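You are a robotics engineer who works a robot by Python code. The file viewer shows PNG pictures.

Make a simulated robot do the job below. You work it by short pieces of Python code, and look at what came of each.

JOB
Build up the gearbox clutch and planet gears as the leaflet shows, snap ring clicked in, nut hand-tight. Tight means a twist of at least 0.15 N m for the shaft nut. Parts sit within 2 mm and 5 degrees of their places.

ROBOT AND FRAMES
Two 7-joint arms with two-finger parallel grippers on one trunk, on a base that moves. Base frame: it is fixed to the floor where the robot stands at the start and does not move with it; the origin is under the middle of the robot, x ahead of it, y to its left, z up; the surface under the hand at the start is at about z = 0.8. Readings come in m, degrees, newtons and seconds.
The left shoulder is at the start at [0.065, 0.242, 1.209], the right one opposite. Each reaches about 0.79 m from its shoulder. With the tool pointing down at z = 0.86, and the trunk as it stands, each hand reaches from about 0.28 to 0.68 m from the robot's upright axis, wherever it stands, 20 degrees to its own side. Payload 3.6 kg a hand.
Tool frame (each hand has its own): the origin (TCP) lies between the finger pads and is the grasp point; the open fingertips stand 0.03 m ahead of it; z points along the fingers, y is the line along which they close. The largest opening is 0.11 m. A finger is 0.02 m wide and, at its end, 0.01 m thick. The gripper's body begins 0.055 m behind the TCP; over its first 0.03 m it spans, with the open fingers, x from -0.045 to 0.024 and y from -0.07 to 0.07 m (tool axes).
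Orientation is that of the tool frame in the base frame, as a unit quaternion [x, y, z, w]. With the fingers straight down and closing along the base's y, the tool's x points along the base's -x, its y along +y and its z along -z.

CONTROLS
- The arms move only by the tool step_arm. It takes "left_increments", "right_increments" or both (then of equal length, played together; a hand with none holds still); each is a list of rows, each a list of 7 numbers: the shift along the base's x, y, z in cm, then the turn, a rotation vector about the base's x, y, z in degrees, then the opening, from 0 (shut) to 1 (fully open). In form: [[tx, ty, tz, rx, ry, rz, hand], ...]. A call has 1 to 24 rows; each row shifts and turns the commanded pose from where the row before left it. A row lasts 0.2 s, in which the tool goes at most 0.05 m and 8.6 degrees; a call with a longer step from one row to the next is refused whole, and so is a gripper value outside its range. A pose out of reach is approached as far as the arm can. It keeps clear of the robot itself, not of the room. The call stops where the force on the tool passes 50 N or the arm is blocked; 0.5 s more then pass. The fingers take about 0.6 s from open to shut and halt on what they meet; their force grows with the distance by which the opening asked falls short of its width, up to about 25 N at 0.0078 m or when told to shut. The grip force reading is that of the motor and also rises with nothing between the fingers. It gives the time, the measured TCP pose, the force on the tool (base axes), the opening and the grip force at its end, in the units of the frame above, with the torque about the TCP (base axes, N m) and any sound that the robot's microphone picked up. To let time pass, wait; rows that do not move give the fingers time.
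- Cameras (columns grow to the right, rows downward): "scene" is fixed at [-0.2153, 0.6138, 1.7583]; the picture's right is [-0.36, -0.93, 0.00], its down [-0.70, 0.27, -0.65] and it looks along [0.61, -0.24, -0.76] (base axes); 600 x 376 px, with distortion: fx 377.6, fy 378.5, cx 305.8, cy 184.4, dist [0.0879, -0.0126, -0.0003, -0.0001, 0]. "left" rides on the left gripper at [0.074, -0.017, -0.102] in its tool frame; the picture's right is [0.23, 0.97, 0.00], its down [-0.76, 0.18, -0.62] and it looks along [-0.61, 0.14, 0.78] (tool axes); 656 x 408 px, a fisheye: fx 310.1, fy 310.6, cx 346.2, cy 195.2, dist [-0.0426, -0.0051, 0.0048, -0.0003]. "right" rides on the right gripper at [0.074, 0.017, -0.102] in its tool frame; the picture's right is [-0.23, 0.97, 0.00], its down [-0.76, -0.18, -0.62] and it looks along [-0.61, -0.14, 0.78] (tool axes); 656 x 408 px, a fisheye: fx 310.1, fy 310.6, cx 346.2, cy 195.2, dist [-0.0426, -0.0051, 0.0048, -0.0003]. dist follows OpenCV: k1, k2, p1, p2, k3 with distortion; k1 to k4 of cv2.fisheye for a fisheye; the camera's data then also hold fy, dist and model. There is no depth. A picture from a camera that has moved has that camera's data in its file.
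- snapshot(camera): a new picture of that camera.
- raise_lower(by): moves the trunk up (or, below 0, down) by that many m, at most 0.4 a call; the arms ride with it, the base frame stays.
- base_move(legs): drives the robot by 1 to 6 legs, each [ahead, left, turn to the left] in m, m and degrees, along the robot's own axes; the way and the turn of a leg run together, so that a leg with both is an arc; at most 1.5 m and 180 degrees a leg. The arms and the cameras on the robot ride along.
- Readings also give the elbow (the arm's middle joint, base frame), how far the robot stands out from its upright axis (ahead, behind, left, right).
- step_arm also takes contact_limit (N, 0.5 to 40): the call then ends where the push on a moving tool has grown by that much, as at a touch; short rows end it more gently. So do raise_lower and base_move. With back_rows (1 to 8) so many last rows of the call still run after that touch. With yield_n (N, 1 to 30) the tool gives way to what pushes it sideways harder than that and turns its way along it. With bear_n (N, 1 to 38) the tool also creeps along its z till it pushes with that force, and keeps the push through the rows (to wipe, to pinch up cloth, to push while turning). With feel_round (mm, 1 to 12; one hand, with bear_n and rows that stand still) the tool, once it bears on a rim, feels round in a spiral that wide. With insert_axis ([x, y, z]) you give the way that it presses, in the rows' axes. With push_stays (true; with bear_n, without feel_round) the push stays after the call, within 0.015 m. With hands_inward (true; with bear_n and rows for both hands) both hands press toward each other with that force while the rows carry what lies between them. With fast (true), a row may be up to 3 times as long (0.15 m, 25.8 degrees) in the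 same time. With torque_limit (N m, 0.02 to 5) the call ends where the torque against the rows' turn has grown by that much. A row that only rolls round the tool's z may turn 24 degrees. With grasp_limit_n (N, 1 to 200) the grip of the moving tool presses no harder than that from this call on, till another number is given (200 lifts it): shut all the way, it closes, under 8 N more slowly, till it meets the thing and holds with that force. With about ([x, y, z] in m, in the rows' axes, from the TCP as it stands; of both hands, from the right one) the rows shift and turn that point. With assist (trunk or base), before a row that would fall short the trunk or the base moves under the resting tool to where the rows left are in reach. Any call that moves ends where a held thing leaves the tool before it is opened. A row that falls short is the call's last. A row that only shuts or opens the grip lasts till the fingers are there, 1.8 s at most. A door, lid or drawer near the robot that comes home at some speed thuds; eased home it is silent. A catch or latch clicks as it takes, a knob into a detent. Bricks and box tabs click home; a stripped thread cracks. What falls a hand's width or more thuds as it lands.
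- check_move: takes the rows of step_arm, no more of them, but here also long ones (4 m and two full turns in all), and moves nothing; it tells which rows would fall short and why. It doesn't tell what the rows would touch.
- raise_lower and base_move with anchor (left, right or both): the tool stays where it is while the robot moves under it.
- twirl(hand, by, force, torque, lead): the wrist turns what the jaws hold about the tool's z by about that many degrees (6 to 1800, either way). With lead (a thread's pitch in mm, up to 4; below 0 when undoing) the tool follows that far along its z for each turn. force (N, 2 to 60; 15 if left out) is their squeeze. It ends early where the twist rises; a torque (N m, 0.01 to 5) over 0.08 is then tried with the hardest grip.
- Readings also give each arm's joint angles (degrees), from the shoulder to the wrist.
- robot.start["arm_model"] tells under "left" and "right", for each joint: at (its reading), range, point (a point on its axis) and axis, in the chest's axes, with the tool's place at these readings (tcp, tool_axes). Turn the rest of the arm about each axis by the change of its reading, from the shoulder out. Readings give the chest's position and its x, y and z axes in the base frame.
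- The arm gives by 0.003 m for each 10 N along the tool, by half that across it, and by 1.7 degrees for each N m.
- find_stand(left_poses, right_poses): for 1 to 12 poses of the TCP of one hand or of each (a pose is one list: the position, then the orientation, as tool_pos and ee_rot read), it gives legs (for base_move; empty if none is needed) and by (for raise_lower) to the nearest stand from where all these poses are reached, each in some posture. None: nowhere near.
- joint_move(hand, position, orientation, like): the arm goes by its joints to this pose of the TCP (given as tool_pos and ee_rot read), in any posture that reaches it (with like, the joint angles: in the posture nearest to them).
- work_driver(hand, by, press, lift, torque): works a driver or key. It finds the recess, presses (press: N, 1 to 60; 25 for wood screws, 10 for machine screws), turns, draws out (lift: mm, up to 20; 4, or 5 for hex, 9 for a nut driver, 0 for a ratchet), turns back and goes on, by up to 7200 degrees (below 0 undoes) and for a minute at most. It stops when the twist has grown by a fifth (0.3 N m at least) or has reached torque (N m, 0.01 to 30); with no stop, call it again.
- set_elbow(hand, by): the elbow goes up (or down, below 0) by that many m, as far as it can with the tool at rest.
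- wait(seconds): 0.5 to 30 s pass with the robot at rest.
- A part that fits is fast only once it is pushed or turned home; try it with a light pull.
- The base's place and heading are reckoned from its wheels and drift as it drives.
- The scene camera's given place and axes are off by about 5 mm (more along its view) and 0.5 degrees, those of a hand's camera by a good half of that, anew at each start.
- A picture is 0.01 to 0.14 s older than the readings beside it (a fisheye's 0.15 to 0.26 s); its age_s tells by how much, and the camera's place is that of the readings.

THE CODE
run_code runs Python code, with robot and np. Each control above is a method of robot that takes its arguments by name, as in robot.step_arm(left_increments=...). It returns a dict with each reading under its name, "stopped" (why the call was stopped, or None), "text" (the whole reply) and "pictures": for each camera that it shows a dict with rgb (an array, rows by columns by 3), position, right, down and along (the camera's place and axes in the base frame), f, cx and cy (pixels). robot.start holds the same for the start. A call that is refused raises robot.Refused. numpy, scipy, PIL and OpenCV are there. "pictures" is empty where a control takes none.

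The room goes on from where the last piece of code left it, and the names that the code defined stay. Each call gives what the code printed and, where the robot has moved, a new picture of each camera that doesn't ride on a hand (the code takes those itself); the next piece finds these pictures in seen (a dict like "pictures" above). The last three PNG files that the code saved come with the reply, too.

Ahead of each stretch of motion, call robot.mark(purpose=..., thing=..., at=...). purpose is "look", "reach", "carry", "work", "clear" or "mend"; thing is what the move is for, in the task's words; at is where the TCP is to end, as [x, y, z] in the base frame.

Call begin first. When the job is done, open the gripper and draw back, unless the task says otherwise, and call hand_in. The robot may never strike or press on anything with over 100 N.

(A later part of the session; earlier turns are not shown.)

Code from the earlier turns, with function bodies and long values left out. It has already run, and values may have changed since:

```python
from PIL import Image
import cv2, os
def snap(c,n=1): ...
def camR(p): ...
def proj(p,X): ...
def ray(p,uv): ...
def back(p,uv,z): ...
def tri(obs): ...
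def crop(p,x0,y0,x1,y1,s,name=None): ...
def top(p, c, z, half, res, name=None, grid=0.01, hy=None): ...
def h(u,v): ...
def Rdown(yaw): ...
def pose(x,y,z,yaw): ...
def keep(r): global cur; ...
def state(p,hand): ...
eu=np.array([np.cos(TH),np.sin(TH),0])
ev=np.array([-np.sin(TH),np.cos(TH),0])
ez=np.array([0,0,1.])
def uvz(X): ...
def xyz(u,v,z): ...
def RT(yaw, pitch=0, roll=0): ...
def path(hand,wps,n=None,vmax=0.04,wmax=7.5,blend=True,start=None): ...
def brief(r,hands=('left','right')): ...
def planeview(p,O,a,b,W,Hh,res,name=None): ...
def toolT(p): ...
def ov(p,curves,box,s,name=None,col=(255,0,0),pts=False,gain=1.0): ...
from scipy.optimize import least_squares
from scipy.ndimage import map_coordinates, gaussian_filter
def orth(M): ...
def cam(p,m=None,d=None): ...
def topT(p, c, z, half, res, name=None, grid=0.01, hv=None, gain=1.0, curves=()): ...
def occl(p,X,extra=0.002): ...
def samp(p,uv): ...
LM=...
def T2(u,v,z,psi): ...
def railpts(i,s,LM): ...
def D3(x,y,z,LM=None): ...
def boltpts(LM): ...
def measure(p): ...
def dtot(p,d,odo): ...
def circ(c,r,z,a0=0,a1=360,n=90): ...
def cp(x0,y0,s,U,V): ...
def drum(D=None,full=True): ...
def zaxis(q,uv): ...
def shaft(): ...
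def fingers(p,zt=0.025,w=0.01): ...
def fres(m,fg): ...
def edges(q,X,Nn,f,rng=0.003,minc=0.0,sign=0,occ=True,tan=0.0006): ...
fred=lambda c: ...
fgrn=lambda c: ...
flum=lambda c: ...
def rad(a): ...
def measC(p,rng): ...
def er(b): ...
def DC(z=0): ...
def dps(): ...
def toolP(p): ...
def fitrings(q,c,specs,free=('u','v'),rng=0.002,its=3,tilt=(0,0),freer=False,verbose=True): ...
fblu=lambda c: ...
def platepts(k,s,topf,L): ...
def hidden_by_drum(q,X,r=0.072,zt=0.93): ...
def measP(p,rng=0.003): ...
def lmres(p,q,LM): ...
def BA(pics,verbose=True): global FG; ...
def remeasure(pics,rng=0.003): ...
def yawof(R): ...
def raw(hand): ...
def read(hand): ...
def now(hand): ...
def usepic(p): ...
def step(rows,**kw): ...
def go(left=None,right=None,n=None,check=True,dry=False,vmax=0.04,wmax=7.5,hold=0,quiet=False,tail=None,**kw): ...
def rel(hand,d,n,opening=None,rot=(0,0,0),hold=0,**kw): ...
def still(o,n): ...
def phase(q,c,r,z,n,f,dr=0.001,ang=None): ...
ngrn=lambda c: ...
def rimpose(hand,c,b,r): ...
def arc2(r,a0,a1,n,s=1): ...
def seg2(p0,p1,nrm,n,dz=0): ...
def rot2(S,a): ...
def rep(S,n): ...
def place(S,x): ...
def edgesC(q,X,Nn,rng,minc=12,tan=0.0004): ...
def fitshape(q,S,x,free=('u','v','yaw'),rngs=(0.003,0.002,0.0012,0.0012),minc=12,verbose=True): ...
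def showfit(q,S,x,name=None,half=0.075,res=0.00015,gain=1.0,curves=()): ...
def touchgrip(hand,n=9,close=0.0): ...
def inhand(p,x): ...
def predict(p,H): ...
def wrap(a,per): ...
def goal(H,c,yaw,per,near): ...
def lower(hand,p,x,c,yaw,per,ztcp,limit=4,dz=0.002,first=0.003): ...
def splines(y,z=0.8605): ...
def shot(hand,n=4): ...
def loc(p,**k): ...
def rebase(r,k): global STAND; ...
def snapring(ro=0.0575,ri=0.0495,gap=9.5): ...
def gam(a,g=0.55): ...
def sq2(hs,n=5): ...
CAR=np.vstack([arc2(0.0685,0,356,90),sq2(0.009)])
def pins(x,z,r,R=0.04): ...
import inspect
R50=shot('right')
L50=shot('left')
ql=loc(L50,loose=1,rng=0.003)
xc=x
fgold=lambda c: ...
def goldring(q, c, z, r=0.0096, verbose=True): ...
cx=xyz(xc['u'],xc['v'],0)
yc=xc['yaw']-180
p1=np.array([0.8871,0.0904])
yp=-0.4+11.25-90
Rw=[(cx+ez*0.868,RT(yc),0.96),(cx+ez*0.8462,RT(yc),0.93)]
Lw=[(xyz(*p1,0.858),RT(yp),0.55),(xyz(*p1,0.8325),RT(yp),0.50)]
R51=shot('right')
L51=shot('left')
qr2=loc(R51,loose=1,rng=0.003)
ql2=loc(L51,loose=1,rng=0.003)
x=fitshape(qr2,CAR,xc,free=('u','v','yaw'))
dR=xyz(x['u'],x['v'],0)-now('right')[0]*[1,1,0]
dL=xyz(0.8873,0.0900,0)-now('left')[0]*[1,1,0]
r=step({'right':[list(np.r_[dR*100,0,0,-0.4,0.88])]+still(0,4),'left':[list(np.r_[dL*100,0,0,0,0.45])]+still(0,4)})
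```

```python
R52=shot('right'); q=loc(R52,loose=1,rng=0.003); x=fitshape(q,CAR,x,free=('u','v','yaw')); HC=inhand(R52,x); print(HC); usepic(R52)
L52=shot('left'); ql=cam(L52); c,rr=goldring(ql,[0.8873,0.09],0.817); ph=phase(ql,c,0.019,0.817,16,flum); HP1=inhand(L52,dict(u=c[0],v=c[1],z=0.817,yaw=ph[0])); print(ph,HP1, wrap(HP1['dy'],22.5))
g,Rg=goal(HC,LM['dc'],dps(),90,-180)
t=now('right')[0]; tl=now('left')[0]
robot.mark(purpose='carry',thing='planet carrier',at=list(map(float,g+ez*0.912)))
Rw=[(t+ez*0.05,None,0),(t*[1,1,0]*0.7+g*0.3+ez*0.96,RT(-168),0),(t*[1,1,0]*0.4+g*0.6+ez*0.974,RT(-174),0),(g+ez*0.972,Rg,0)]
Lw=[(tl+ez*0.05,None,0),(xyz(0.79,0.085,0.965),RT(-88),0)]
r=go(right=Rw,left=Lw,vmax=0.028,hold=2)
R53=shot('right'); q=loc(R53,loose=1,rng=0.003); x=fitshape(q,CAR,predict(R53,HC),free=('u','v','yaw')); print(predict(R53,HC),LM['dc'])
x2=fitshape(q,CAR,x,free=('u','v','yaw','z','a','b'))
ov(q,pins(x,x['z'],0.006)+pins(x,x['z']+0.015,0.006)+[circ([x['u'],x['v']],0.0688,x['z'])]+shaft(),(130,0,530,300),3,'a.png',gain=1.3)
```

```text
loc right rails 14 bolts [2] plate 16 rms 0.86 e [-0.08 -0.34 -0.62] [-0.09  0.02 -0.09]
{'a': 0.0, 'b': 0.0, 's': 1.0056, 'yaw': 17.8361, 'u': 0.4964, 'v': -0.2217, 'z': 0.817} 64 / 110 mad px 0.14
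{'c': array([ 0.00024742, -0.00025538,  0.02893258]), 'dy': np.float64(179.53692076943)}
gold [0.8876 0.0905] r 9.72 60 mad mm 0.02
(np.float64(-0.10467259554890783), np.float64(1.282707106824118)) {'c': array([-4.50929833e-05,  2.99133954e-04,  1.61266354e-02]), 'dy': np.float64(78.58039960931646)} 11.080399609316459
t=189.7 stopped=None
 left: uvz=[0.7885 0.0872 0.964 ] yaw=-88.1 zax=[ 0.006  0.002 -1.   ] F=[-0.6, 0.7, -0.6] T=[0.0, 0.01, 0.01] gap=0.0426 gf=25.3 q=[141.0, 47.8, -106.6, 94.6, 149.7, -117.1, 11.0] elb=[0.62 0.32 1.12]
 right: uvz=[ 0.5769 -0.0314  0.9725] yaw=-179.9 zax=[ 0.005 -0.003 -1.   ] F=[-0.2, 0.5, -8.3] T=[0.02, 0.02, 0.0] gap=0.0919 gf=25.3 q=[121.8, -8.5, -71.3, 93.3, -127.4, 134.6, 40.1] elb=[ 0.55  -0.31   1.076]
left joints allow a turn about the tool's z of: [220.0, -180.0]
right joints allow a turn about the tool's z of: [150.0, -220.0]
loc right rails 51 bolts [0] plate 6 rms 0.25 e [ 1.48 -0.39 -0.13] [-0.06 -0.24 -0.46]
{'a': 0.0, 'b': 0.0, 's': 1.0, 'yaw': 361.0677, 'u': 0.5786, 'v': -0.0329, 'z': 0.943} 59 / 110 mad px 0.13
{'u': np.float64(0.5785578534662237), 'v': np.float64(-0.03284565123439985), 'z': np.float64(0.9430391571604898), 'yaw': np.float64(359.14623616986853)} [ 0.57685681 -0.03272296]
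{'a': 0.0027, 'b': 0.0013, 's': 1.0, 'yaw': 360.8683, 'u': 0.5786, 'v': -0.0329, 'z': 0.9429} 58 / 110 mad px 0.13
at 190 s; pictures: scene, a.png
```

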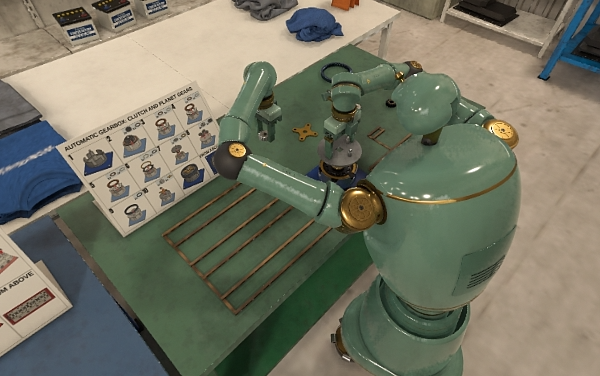

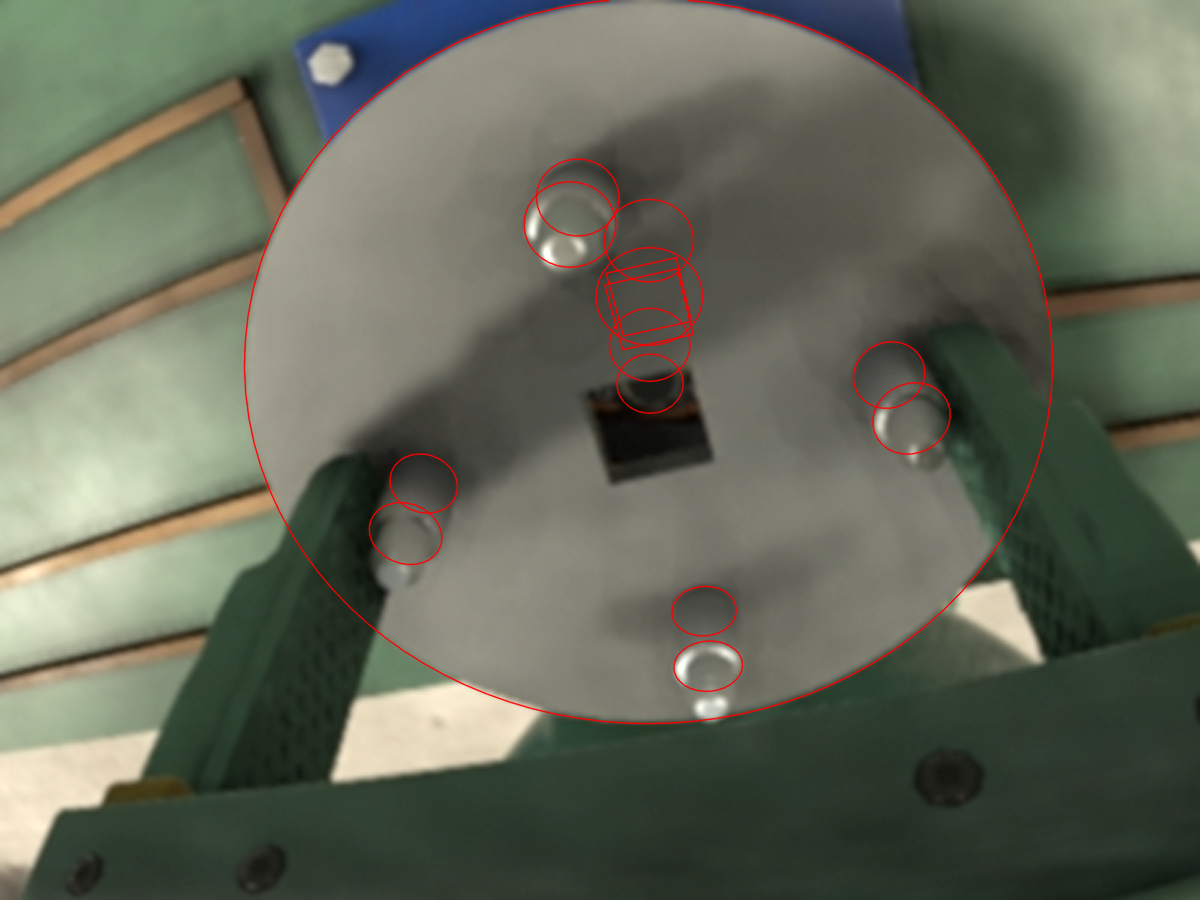

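```python
x['yaw']=0.0
r=lower('right',R53,x,LM['dc'],dps(),90,0.942,limit=4,dz=0.004,first=0.004)
keep(robot.wait(seconds=0.5))
R54=shot('right'); q=loc(R54,loose=1,rng=0.003); x=fitshape(q,CAR,predict(R54,HC),free=('u','v','yaw')); print(predict(R54,HC),LM['dc'])
ov(q,pins(x,x['z'],0.006)+pins(x,x['z']+0.015,0.006)+[circ([x['u'],x['v']],0.0688,x['z'])]+shaft()[-1:]+[circ(LM['dc'],0.006,0.921)],(230,30,460,260),5,'a.png',gain=1.3)
L53=shot('left'); Image.fromarray(cv2.resize(L53['rgb'],None,fx=2,fy=2,interpolation=cv2.INTER_CUBIC)).save('l.png')
```

```text
corr [-1.77  0.17  0.  ] -0.41
t=191.7 stopped=None
 right: uvz=[ 0.5769 -0.0316  0.9424] yaw=-179.9 zax=[ 0.005 -0.003 -1.   ] F=[-0.2, -0.2, -7.1] T=[0.03, 0.0, -0.01] gap=0.0919 gf=24.9 q=[117.9, -7.9, -73.4, 96.2, -129.1, 132.1, 42.9] elb=[ 0.551 -0.311  1.057]
right joints allow a turn about the tool's z of: [150.0, -220.0]
loc right rails 43 bolts [0] plate 6 rms 0.39 e [ 0.18 -1.82 -0.29] [-0.06 -0.06 -0.43]
{'a': 0.0, 'b': 0.0, 's': 1.0, 'yaw': 360.0325, 'u': 0.5777, 'v': -0.0333, 'z': 0.9132} 55 / 110 mad px 0.1
{'u': np.float64(0.5775571242631212), 'v': np.float64(-0.03327820356018969), 'z': np.float64(0.91317457321513), 'yaw': np.float64(359.234750143221)} [ 0.57685681 -0.03272296]
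at 192 s; pictures: scene, a.png, l.png
```

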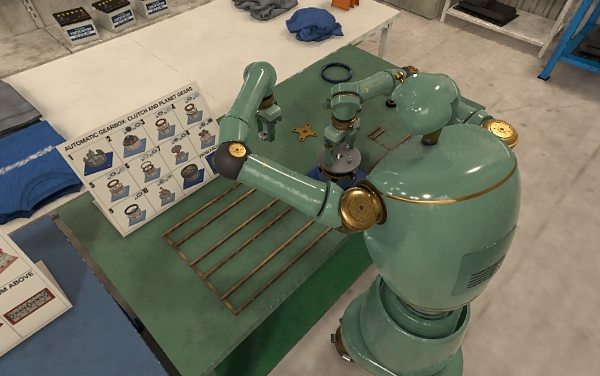

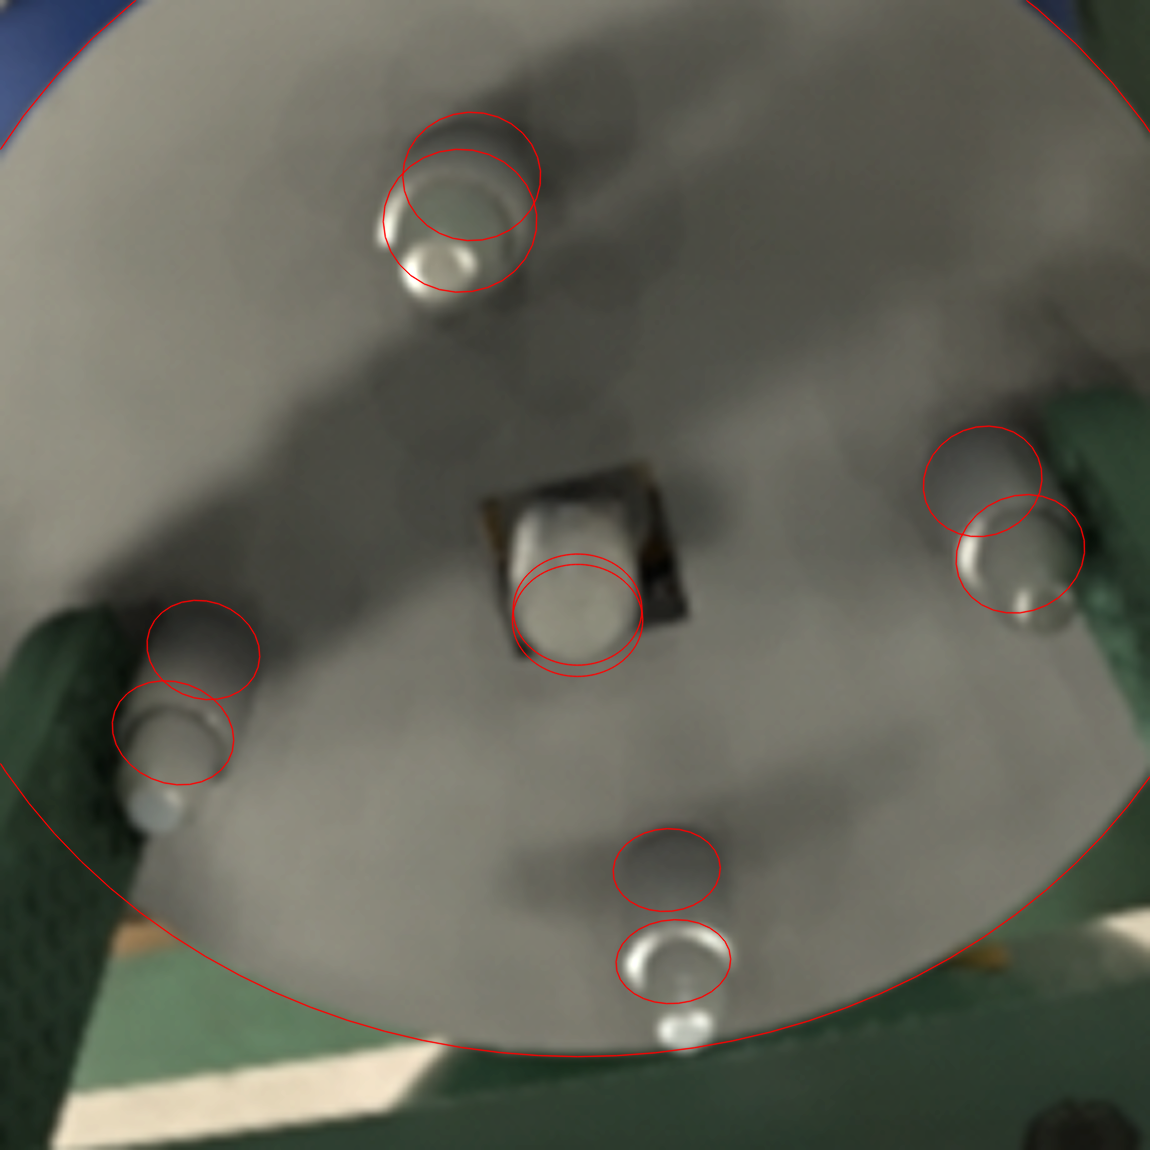

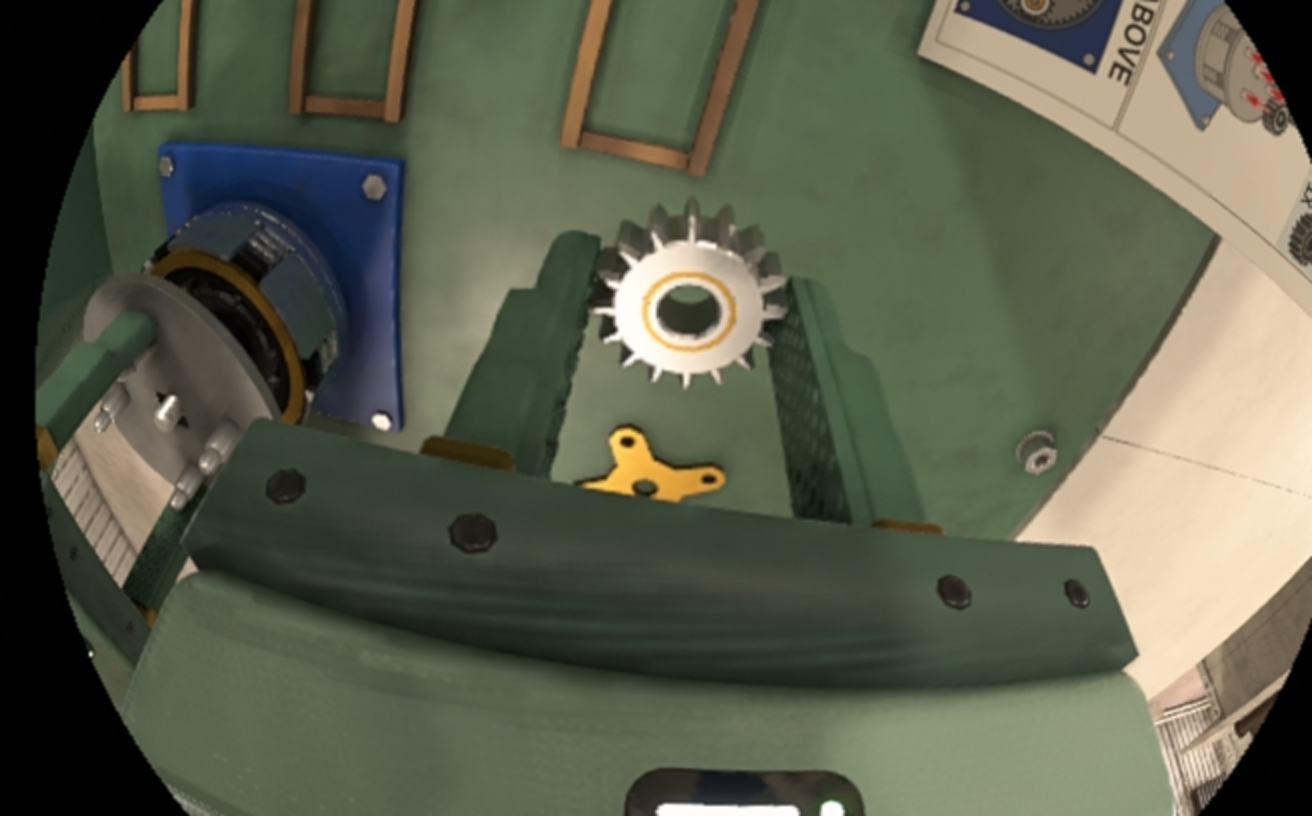

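```python
x['yaw']=-0.4
r=lower('right',R54,x,LM['dc'],dps(),90,0.908,limit=4,dz=0.002,first=0.001)
r=keep(robot.wait(seconds=0.5)); brief(r,['right'])
R55=shot('right'); q=loc(R55,loose=1,rng=0.003); x=fitshape(q,CAR,predict(R55,HC),free=('u','v','yaw')); print(predict(R55,HC),LM['dc'])
x2=fitshape(q,CAR,x,free=('u','v','yaw','z','a','b'))
ov(q,pins(x,x['z'],0.006)+pins(x,x['z']+0.015,0.006)+[circ([x['u'],x['v']],0.0688,x['z'])]+[circ(LM['dc'],0.006,0.921)],(230,30,460,260),5,'a.png',gain=1.3)
L54=shot('left'); Image.fromarray(crop(L54,10,60,210,260,5)).save('l.png')
```

```text
corr [-0.8   0.61  0.  ] -0.01
t=195.8 stopped=stopped in row 16 (right hand): the force on the tool changed by as much as was asked; the commanded pose now lies on the row's line, as far along as the tool got
 right: uvz=[ 0.575  -0.0311  0.9172] yaw=-179.9 zax=[ 0.007 -0.004 -1.   ] F=[1.1, 0.4, -6.4] T=[-0.01, -0.03, 0.0] gap=0.0919 gf=24.7 q=[114.8, -7.8, -75.4, 98.1, -130.6, 129.9, 45.1] elb=[ 0.556 -0.311  1.039]
right joints allow a turn about the tool's z of: [150.0, -220.0]
stopped in row 16 (right hand): the force on the tool changed by as much as was asked; the commanded pose now lies on the row's line, as far along as the tool got
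t=196.3 stopped=None
 right: uvz=[ 0.575  -0.0311  0.9172] yaw=-179.9 zax=[ 0.007 -0.004 -1.   ] F=[0.4, -0.6, -5.9] T=[0.03, -0.02, -0.02] gap=0.0919 gf=25.2 q=[114.8, -7.8, -75.4, 98.1, -130.6, 129.9, 45.1] elb=[ 0.556 -0.311  1.039]
loc right rails 33 bolts [0] plate 8 rms 0.38 e [ 1.14 -1.23 -0.2 ] [-0.06 -0.05 -0.39]
{'a': 0.0, 'b': 0.0, 's': 1.0, 'yaw': 358.9621, 'u': 0.5768, 'v': -0.0323, 'z': 0.8881} 50 / 110 mad px 0.14
{'u': np.float64(0.5765826148119043), 'v': np.float64(-0.032211747907101095), 'z': np.float64(0.8880664457648587), 'yaw': np.float64(359.24773953466763)} [ 0.57685681 -0.03272296]
{'a': 0.0091, 'b': 0.0036, 's': 1.0, 'yaw': 358.3865, 'u': 0.5767, 'v': -0.0324, 'z': 0.8879} 55 / 110 mad px 0.09
at 196 s; pictures: scene, a.png, l.png
```

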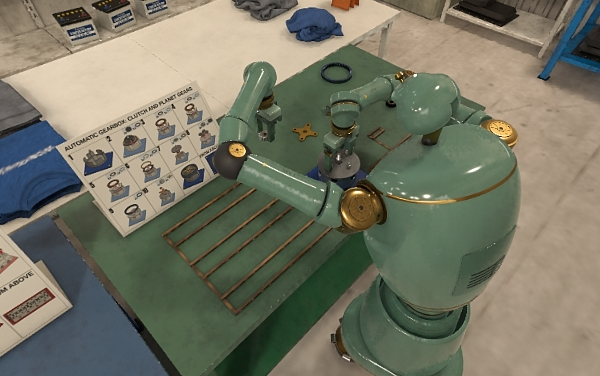

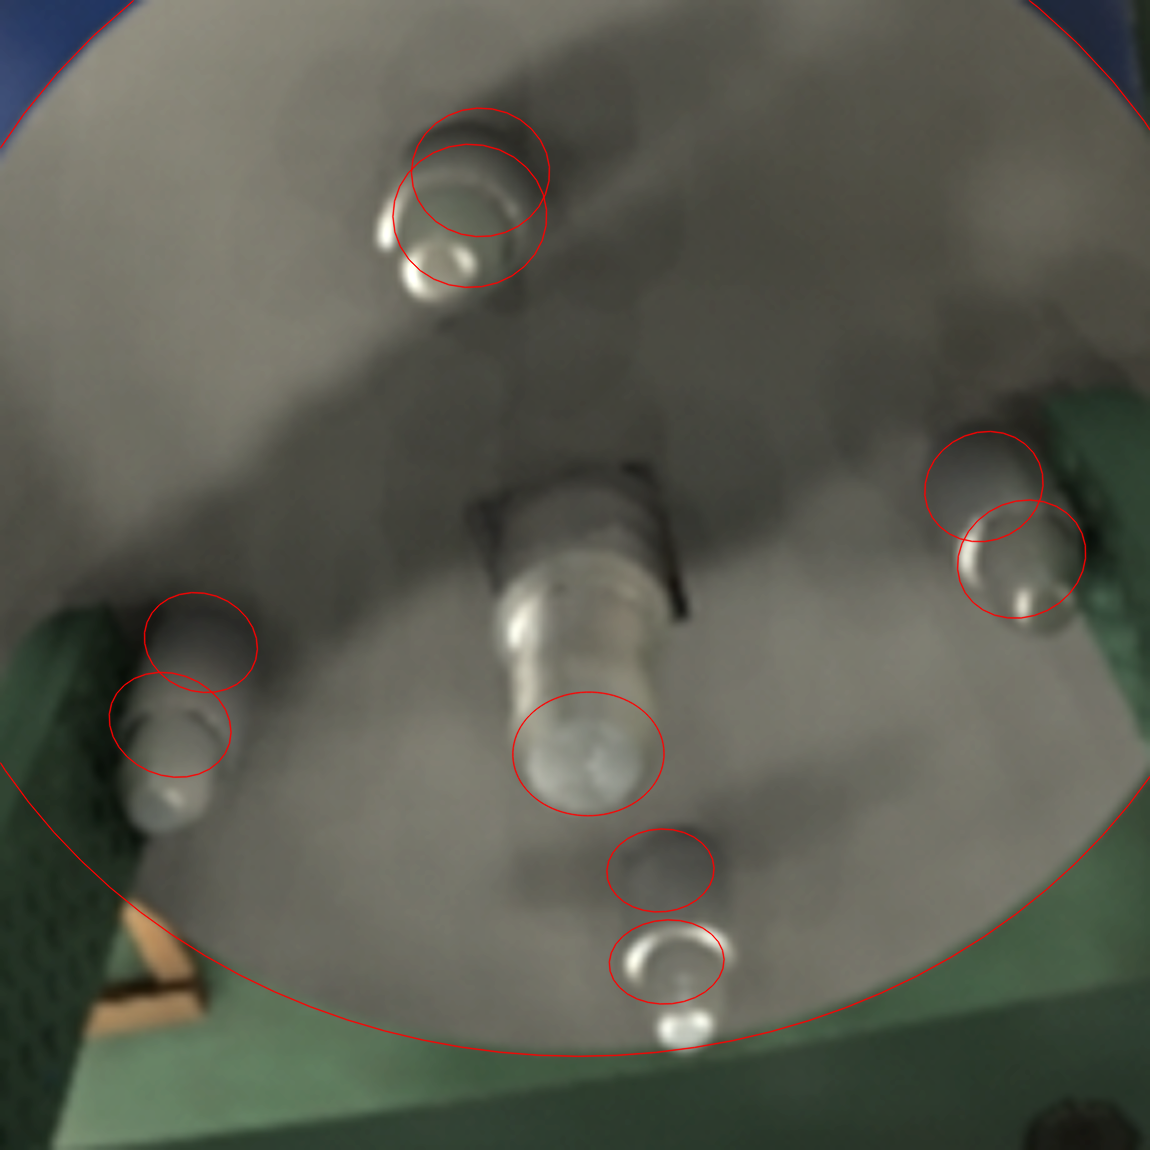

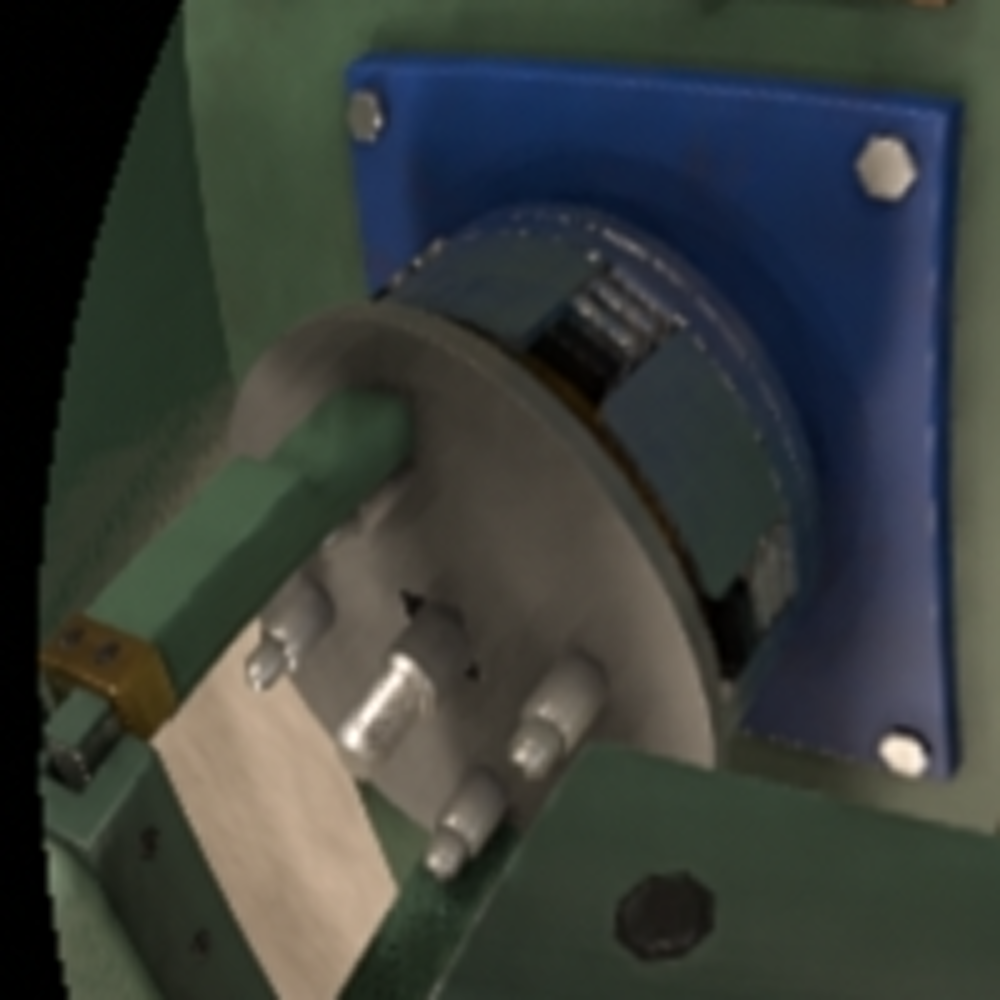

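```python
ims=[]
for nm in ['R47','R48','R49','L49','L46','L45','R42','R41','L40','R38','R22','R17']:
    p=globals()[nm]; q=cam(p); uv=proj(q,DC(0.885)); d=np.linalg.norm(q['position']-DC(0.885))
    print(nm,uv.round(0),round(d,3),uvz(q['position']-DC(0.885)).round(3),occl(q,DC(0.885)[None])[0])
    w=int(310*0.028/d); x0,y0=int(uv[0])-w,int(uv[1])-w
    if x0<0 or y0<0 or x0+2*w>656 or y0+2*w>408: continue
    a=cv2.resize(gam(p['rgb'][y0:y0+2*w,x0:x0+2*w],0.7) if False else (255*(p['rgbf'][y0:y0+2*w,x0:x0+2*w]/255).clip(0,1)**0.7).astype(np.uint8),(400,400),interpolation=cv2.INTER_CUBIC)
    cv2.putText(a,nm,(5,20),0,0.7,(255,255,0),2); ims.append(a)
while len(ims)%4: ims.append(np.zeros_like(ims[0]))
Image.fromarray(np.vstack([np.hstack(ims[i:i+4]) for i in range(0,len(ims),4)])).save('a.png')
```

```text
R47 [345. 140.] 0.154 [0.07  0.02  0.135] False
R48 [346. 103.] 0.198 [0.07  0.021 0.184] False
R49 [ 64. 150.] 0.346 [-0.03  -0.292  0.184] False
L49 [331. 256.] 0.284 [0.199 0.09  0.182] True
L46 [343. 164.] 0.132 [ 0.069 -0.023  0.11 ] False
L45 [343. 154.] 0.139 [ 0.068 -0.023  0.119] False
R42 [-26. 170.] 0.415 [ 0.099 -0.388  0.109] True
R41 [-54. 207.] 0.402 [ 0.101 -0.386  0.049] True
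L40 [ 26. 308.] 0.612 [-0.09   0.601  0.073] True
R38 [-37. 187.] 0.407 [ 0.1   -0.386  0.084] True
R22 [463. 145.] 0.135 [0.045 0.065 0.11 ] False
R17 [346. 112.] 0.183 [0.069 0.02  0.168] False
at 196 s; pictures: a.png
```

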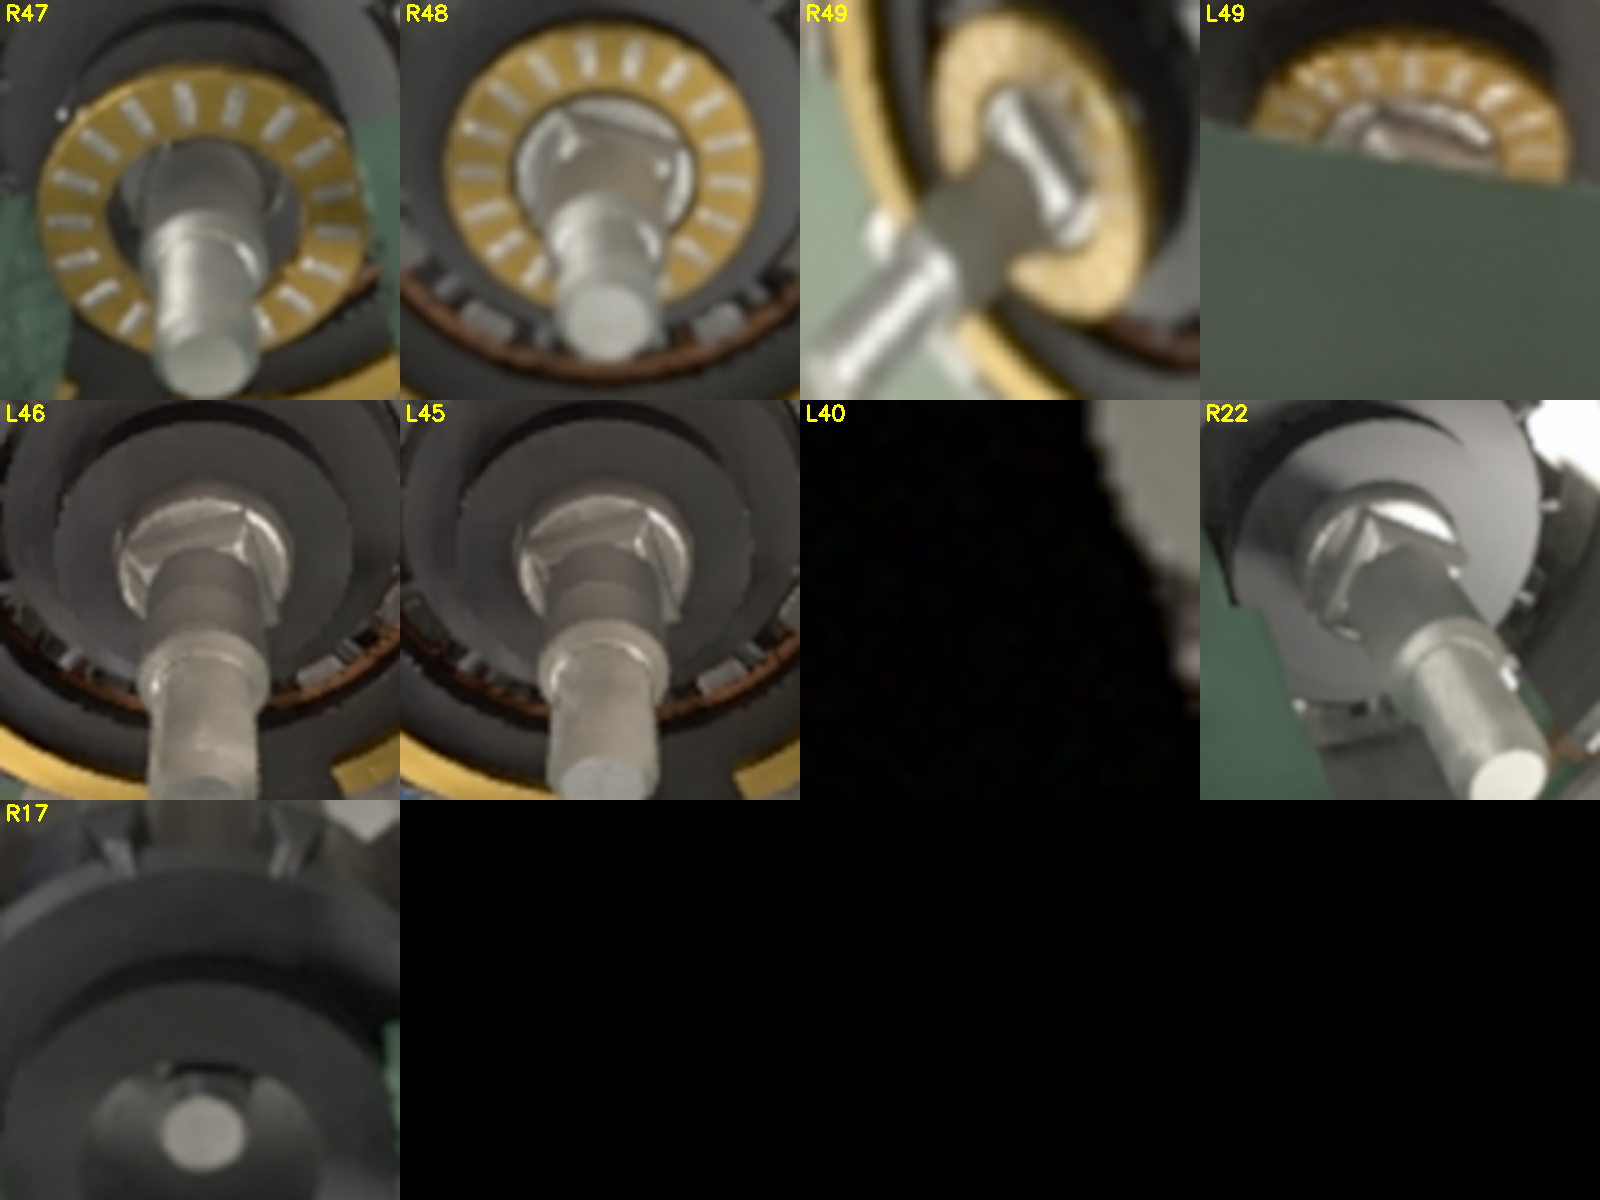

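```python
ims=[]
for nm,z in [('R48',0.8765),('L46',0.8765),('R22',0.8765),('R48',0.881),('L46',0.881),('R22',0.881)]:
    p=globals()[nm]; q=cam(p); print(nm,round(yawof(toolP(p)[1]),1),uvz(toolP(p)[0]).round(4),p.get('d'))
    s=0.008
    a=topT(q,LM['dc'],z,0.02,0.00008,gain=1.4,curves=[D3([s,s,-s,-s,s],[s,-s,-s,s,s],z)]); cv2.putText(a,f'{nm} {z}',(150,490),0,0.7,(255,255,0),2); ims.append(a)
Image.fromarray(np.vstack([np.hstack(ims[:3]),np.hstack(ims[3:])])).save('a.png')
```

```text
R48 -150.3 [ 0.5769 -0.0326  0.9654] [-0.00095046  0.00085898 -0.0007127  -0.00016436  0.00267471 -0.00128534]
L46 149.6 [ 0.5773 -0.0328  0.8949] [ 6.05286917e-05 -3.05199785e-05 -4.61693436e-04  4.48404537e-04
  2.43833073e-04 -7.31083049e-04]
R22 -150.8 [0.5514 0.0118 0.8916] [-0.00014197  0.00019669 -0.00059522 -0.00123265  0.00056016 -0.00308783]
R48 -150.3 [ 0.5769 -0.0326  0.9654] [-0.00095046  0.00085898 -0.0007127  -0.00016436  0.00267471 -0.00128534]
L46 149.6 [ 0.5773 -0.0328  0.8949] [ 6.05286917e-05 -3.05199785e-05 -4.61693436e-04  4.48404537e-04
  2.43833073e-04 -7.31083049e-04]
R22 -150.8 [0.5514 0.0118 0.8916] [-0.00014197  0.00019669 -0.00059522 -0.00123265  0.00056016 -0.00308783]
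at 196 s; pictures: a.png
```

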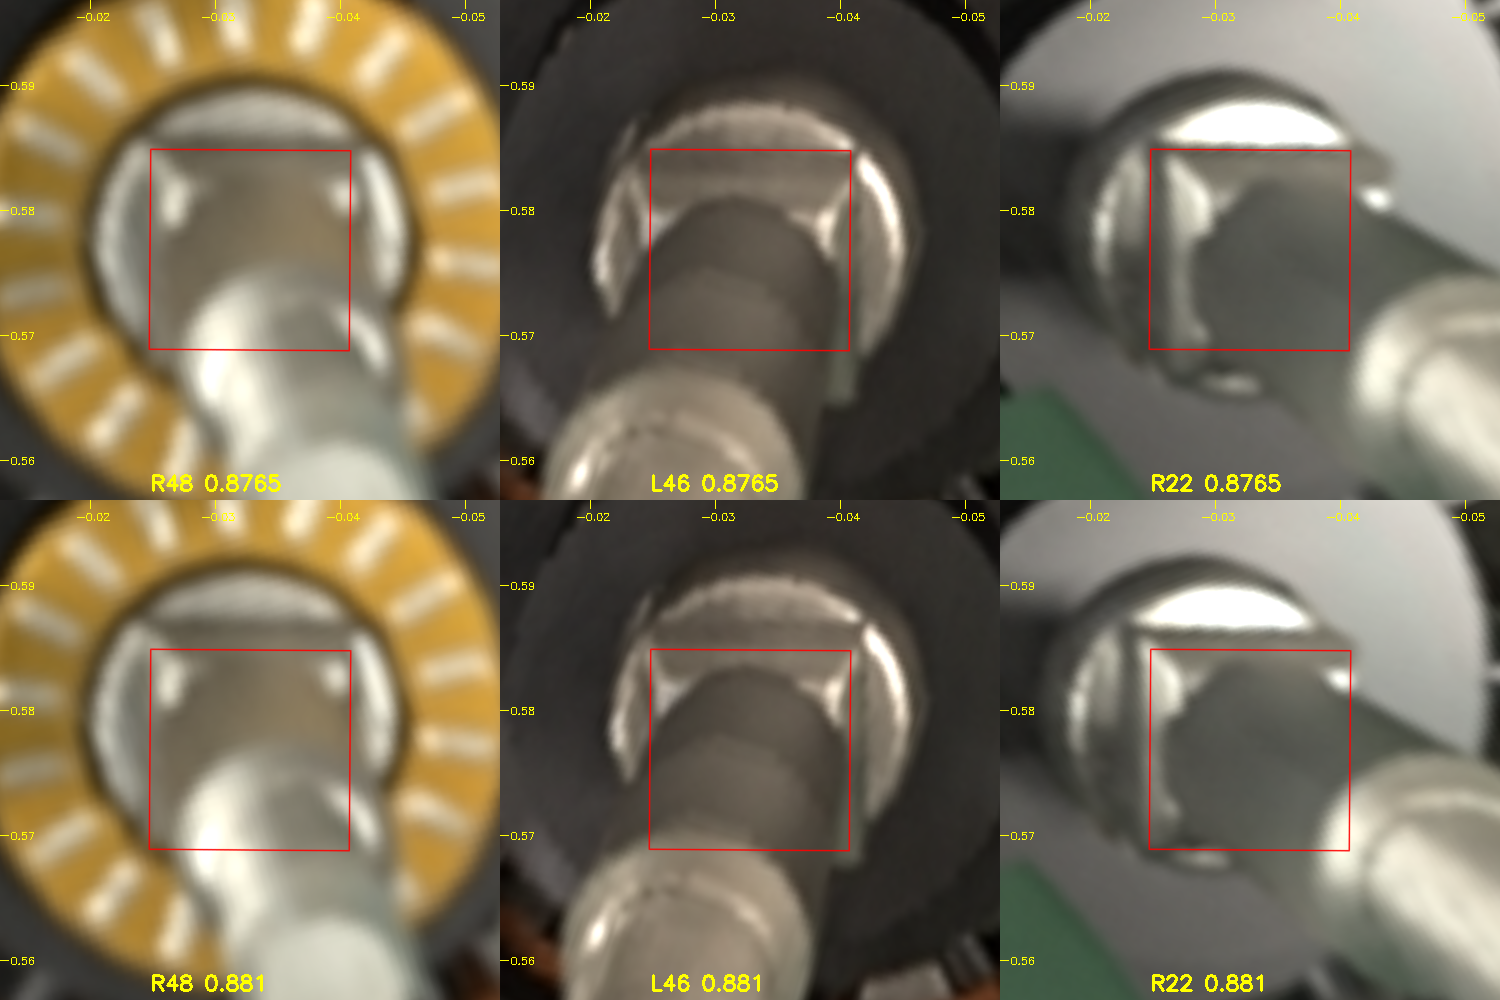

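```python
usepic(R55); t,R=now('right'); Rg=RT(yawof(R)-0.8); dr=np.degrees((Rg*R.inv()).as_rotvec()); print(dr)
d=-(Rg.apply(HC['c'])-R.apply(HC['c']))*[1,1,0]+(-0.0002*ev)
robot.mark(purpose='work',thing='planet carrier onto the square',at=list(map(float,t*[1,1,0]+ez*0.9115)))
r=step({'right':[list(np.r_[d*100,dr,0])]+[[0,0,-0.1,0,0,0,0]]*9},contact_limit=10); brief(r,['right'])
r=keep(robot.wait(seconds=0.5)); brief(r,['right'])
R56=shot('right'); q=loc(R56,loose=1,rng=0.003); x=fitshape(q,CAR,predict(R56,HC),free=('u','v','yaw')); print(predict(R56,HC),LM['dc'])
x2=fitshape(q,CAR,x,free=('u','v','yaw','z','a','b'))
ov(q,pins(x,x['z'],0.006)+pins(x,x['z']+0.015,0.006)+[circ([x['u'],x['v']],0.0688,x['z'])]+[circ(LM['dc'],0.006,0.921)],(230,30,460,260),5,'a.png',gain=1.3)
L55=shot('left'); Image.fromarray(crop(L55,10,60,210,260,5)).save('l.png')
```

```text
[ 0.0568283   0.54124024 -0.80112652]
t=198.9 stopped=stopped in row 10 (right hand): the force on the tool changed by as much as was asked; the commanded pose now lies on the row's line, as far along as the tool got
 right: uvz=[ 0.5778 -0.0317  0.9135] yaw=178.9 zax=[-0.004  0.001 -1.   ] F=[1.1, 0.5, -6.4] T=[-0.01, -0.08, -0.02] gap=0.0919 gf=25.0 q=[114.0, -7.5, -75.5, 98.2, -130.7, 129.5, 46.1] elb=[ 0.555 -0.315  1.034]
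right joints allow a turn about the tool's z of: [140.0, -230.0]
stopped in row 10 (right hand): the force on the tool changed by as much as was asked; the commanded pose now lies on the row's line, as far along as the tool got
t=199.5 stopped=None
 right: uvz=[ 0.5778 -0.0317  0.9136] yaw=178.9 zax=[-0.004  0.001 -1.   ] F=[1.1, 1.1, -7.5] T=[0.01, -0.06, -0.01] gap=0.0919 gf=25.0 q=[113.9, -7.5, -75.5, 98.2, -130.6, 129.5, 46.1] elb=[ 0.555 -0.315  1.034]
loc right rails 29 bolts [0] plate 9 rms 0.3 e [-0.32 -1.64 -0.54] [-0.01 -0.02 -0.23]
{'a': 0.0, 'b': 0.0, 's': 1.0, 'yaw': 361.8745, 'u': 0.5777, 'v': -0.033, 'z': 0.884} 53 / 110 mad px 0.14
{'u': np.float64(0.5776247580435365), 'v': np.float64(-0.03302999196972183), 'z': np.float64(0.8840286751730705), 'yaw': np.float64(358.24903889611085)} [ 0.57685681 -0.03272296]
{'a': -0.0008, 'b': 0.0068, 's': 1.0, 'yaw': 363.2069, 'u': 0.5778, 'v': -0.0331, 'z': 0.884} 53 / 110 mad px 0.09
at 199 s; pictures: scene, a.png, l.png
```

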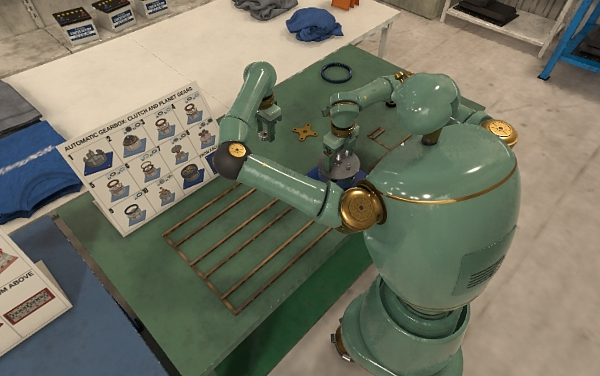

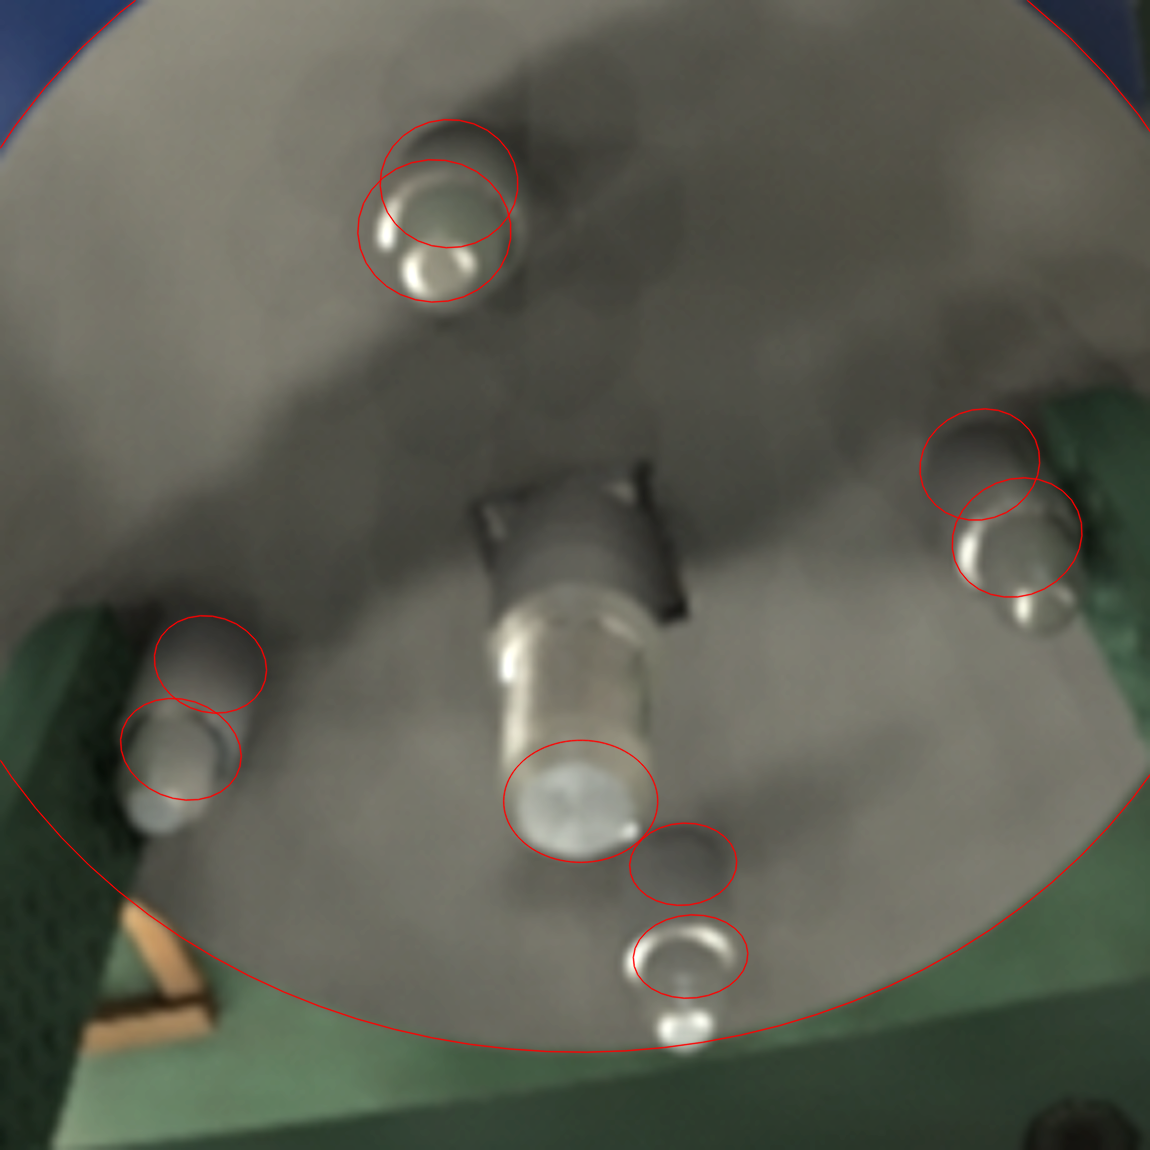

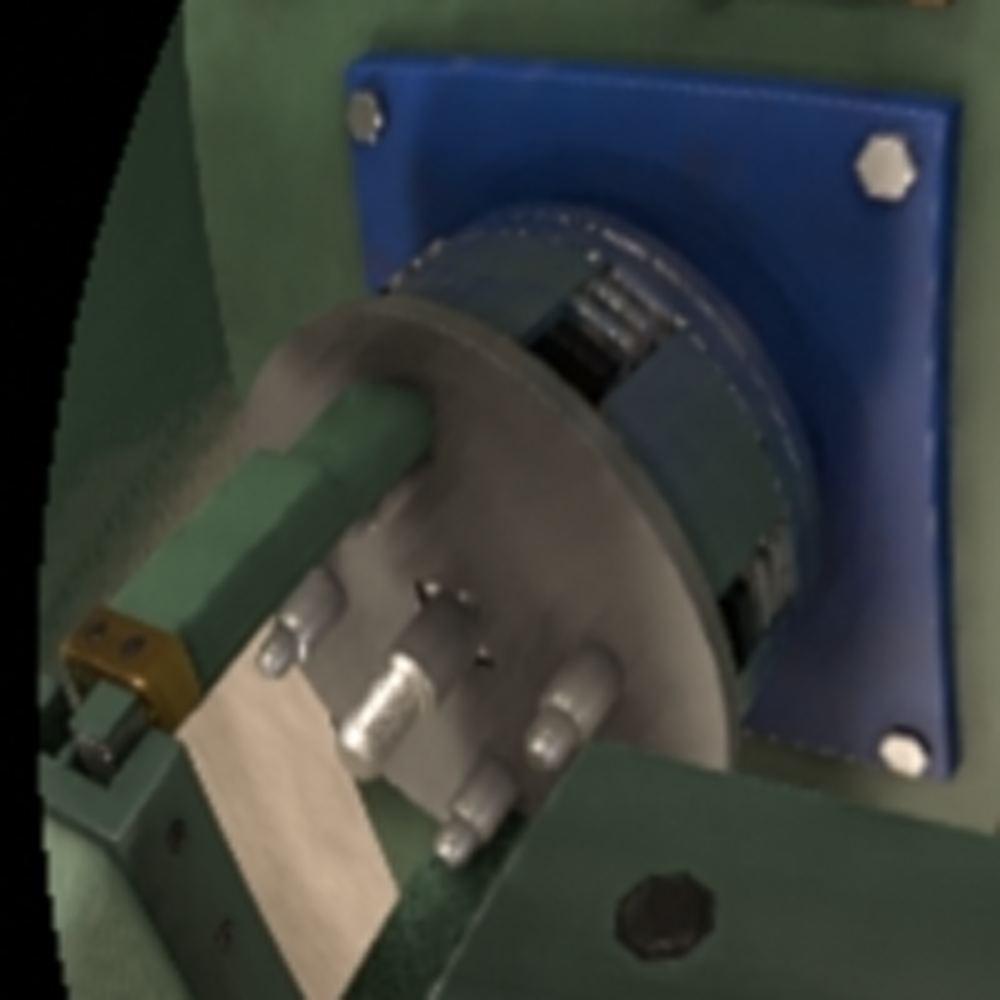

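```python
usepic(R56); t,R=now('right')
robot.mark(purpose='clear',thing='planet carrier',at=list(map(float,t*[1,1,0]+ez*0.965)))
r=step({'right':[list(np.r_[-0.06*eu[:2],-0.15,0,0,0,0]),[0,0,-0.15,0,0,0,0],[0,0,0,0,0,0,0.95],[0,0,0.1,0,0,0,0.95]]}); brief(r,['right'])
t,R=now('right')
r=go(right=[(t*[1,1,0]+ez*0.965,None,0.9)],vmax=0.025,hold=2)
R57=shot('right'); q=loc(R57,loose=1,rng=0.003)
x=fitshape(q,CAR,dict(u=LM['dc'][0],v=LM['dc'][1],z=0.8825,yaw=-0.4),free=('u','v','z'))
x2=fitshape(q,CAR,x,free=('u','v','z','a','b'))
ov(q,pins(x,x['z'],0.006)+pins(x,x['z']+0.015,0.006)+[circ([x['u'],x['v']],0.0688,x['z'])]+[circ(LM['dc'],0.006,0.921)],(230,0,460,230),5,'a.png',gain=1.3)
L56=shot('left'); Image.fromarray(crop(L56,10,60,210,260,5)).save('l.png')
```

```text
t=200.5 stopped=None
 right: uvz=[ 0.575  -0.0315  0.9099] yaw=178.9 zax=[ 0.     0.002 -1.   ] F=[-1.1, -0.7, 1.3] T=[-0.06, -0.05, -0.09] gap=0.1047 gf=0.0 q=[113.6, -7.4, -75.7, 98.7, -130.8, 129.3, 46.6] elb=[ 0.555 -0.313  1.035]
right joints allow a turn about the tool's z of: [140.0, -230.0]
t=202.0 stopped=None
 right: uvz=[ 0.5748 -0.032   0.966 ] yaw=178.9 zax=[-0.001  0.002 -1.   ] F=[-1.2, -1.2, -0.9] T=[0.0, 0.01, 0.02] gap=0.0986 gf=0.1 q=[121.2, -8.0, -72.1, 94.3, -126.1, 132.8, 42.9] elb=[ 0.551 -0.31   1.074]
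right joints allow a turn about the tool's z of: [150.0, -220.0]
loc right rails 50 bolts [0] plate 8 rms 0.28 e [-0.25 -0.17  0.04] [ 0.01  0.03 -0.24]
{'a': 0.0, 'b': 0.0, 's': 1.0, 'yaw': -0.4, 'u': 0.5777, 'v': -0.0331, 'z': 0.8839} 78 / 110 mad px 0.11
{'a': -0.0009, 'b': -0.0007, 's': 1.0, 'yaw': -0.4, 'u': 0.5777, 'v': -0.0331, 'z': 0.8839} 77 / 110 mad px 0.11
at 202 s; pictures: scene, a.png, l.png
```

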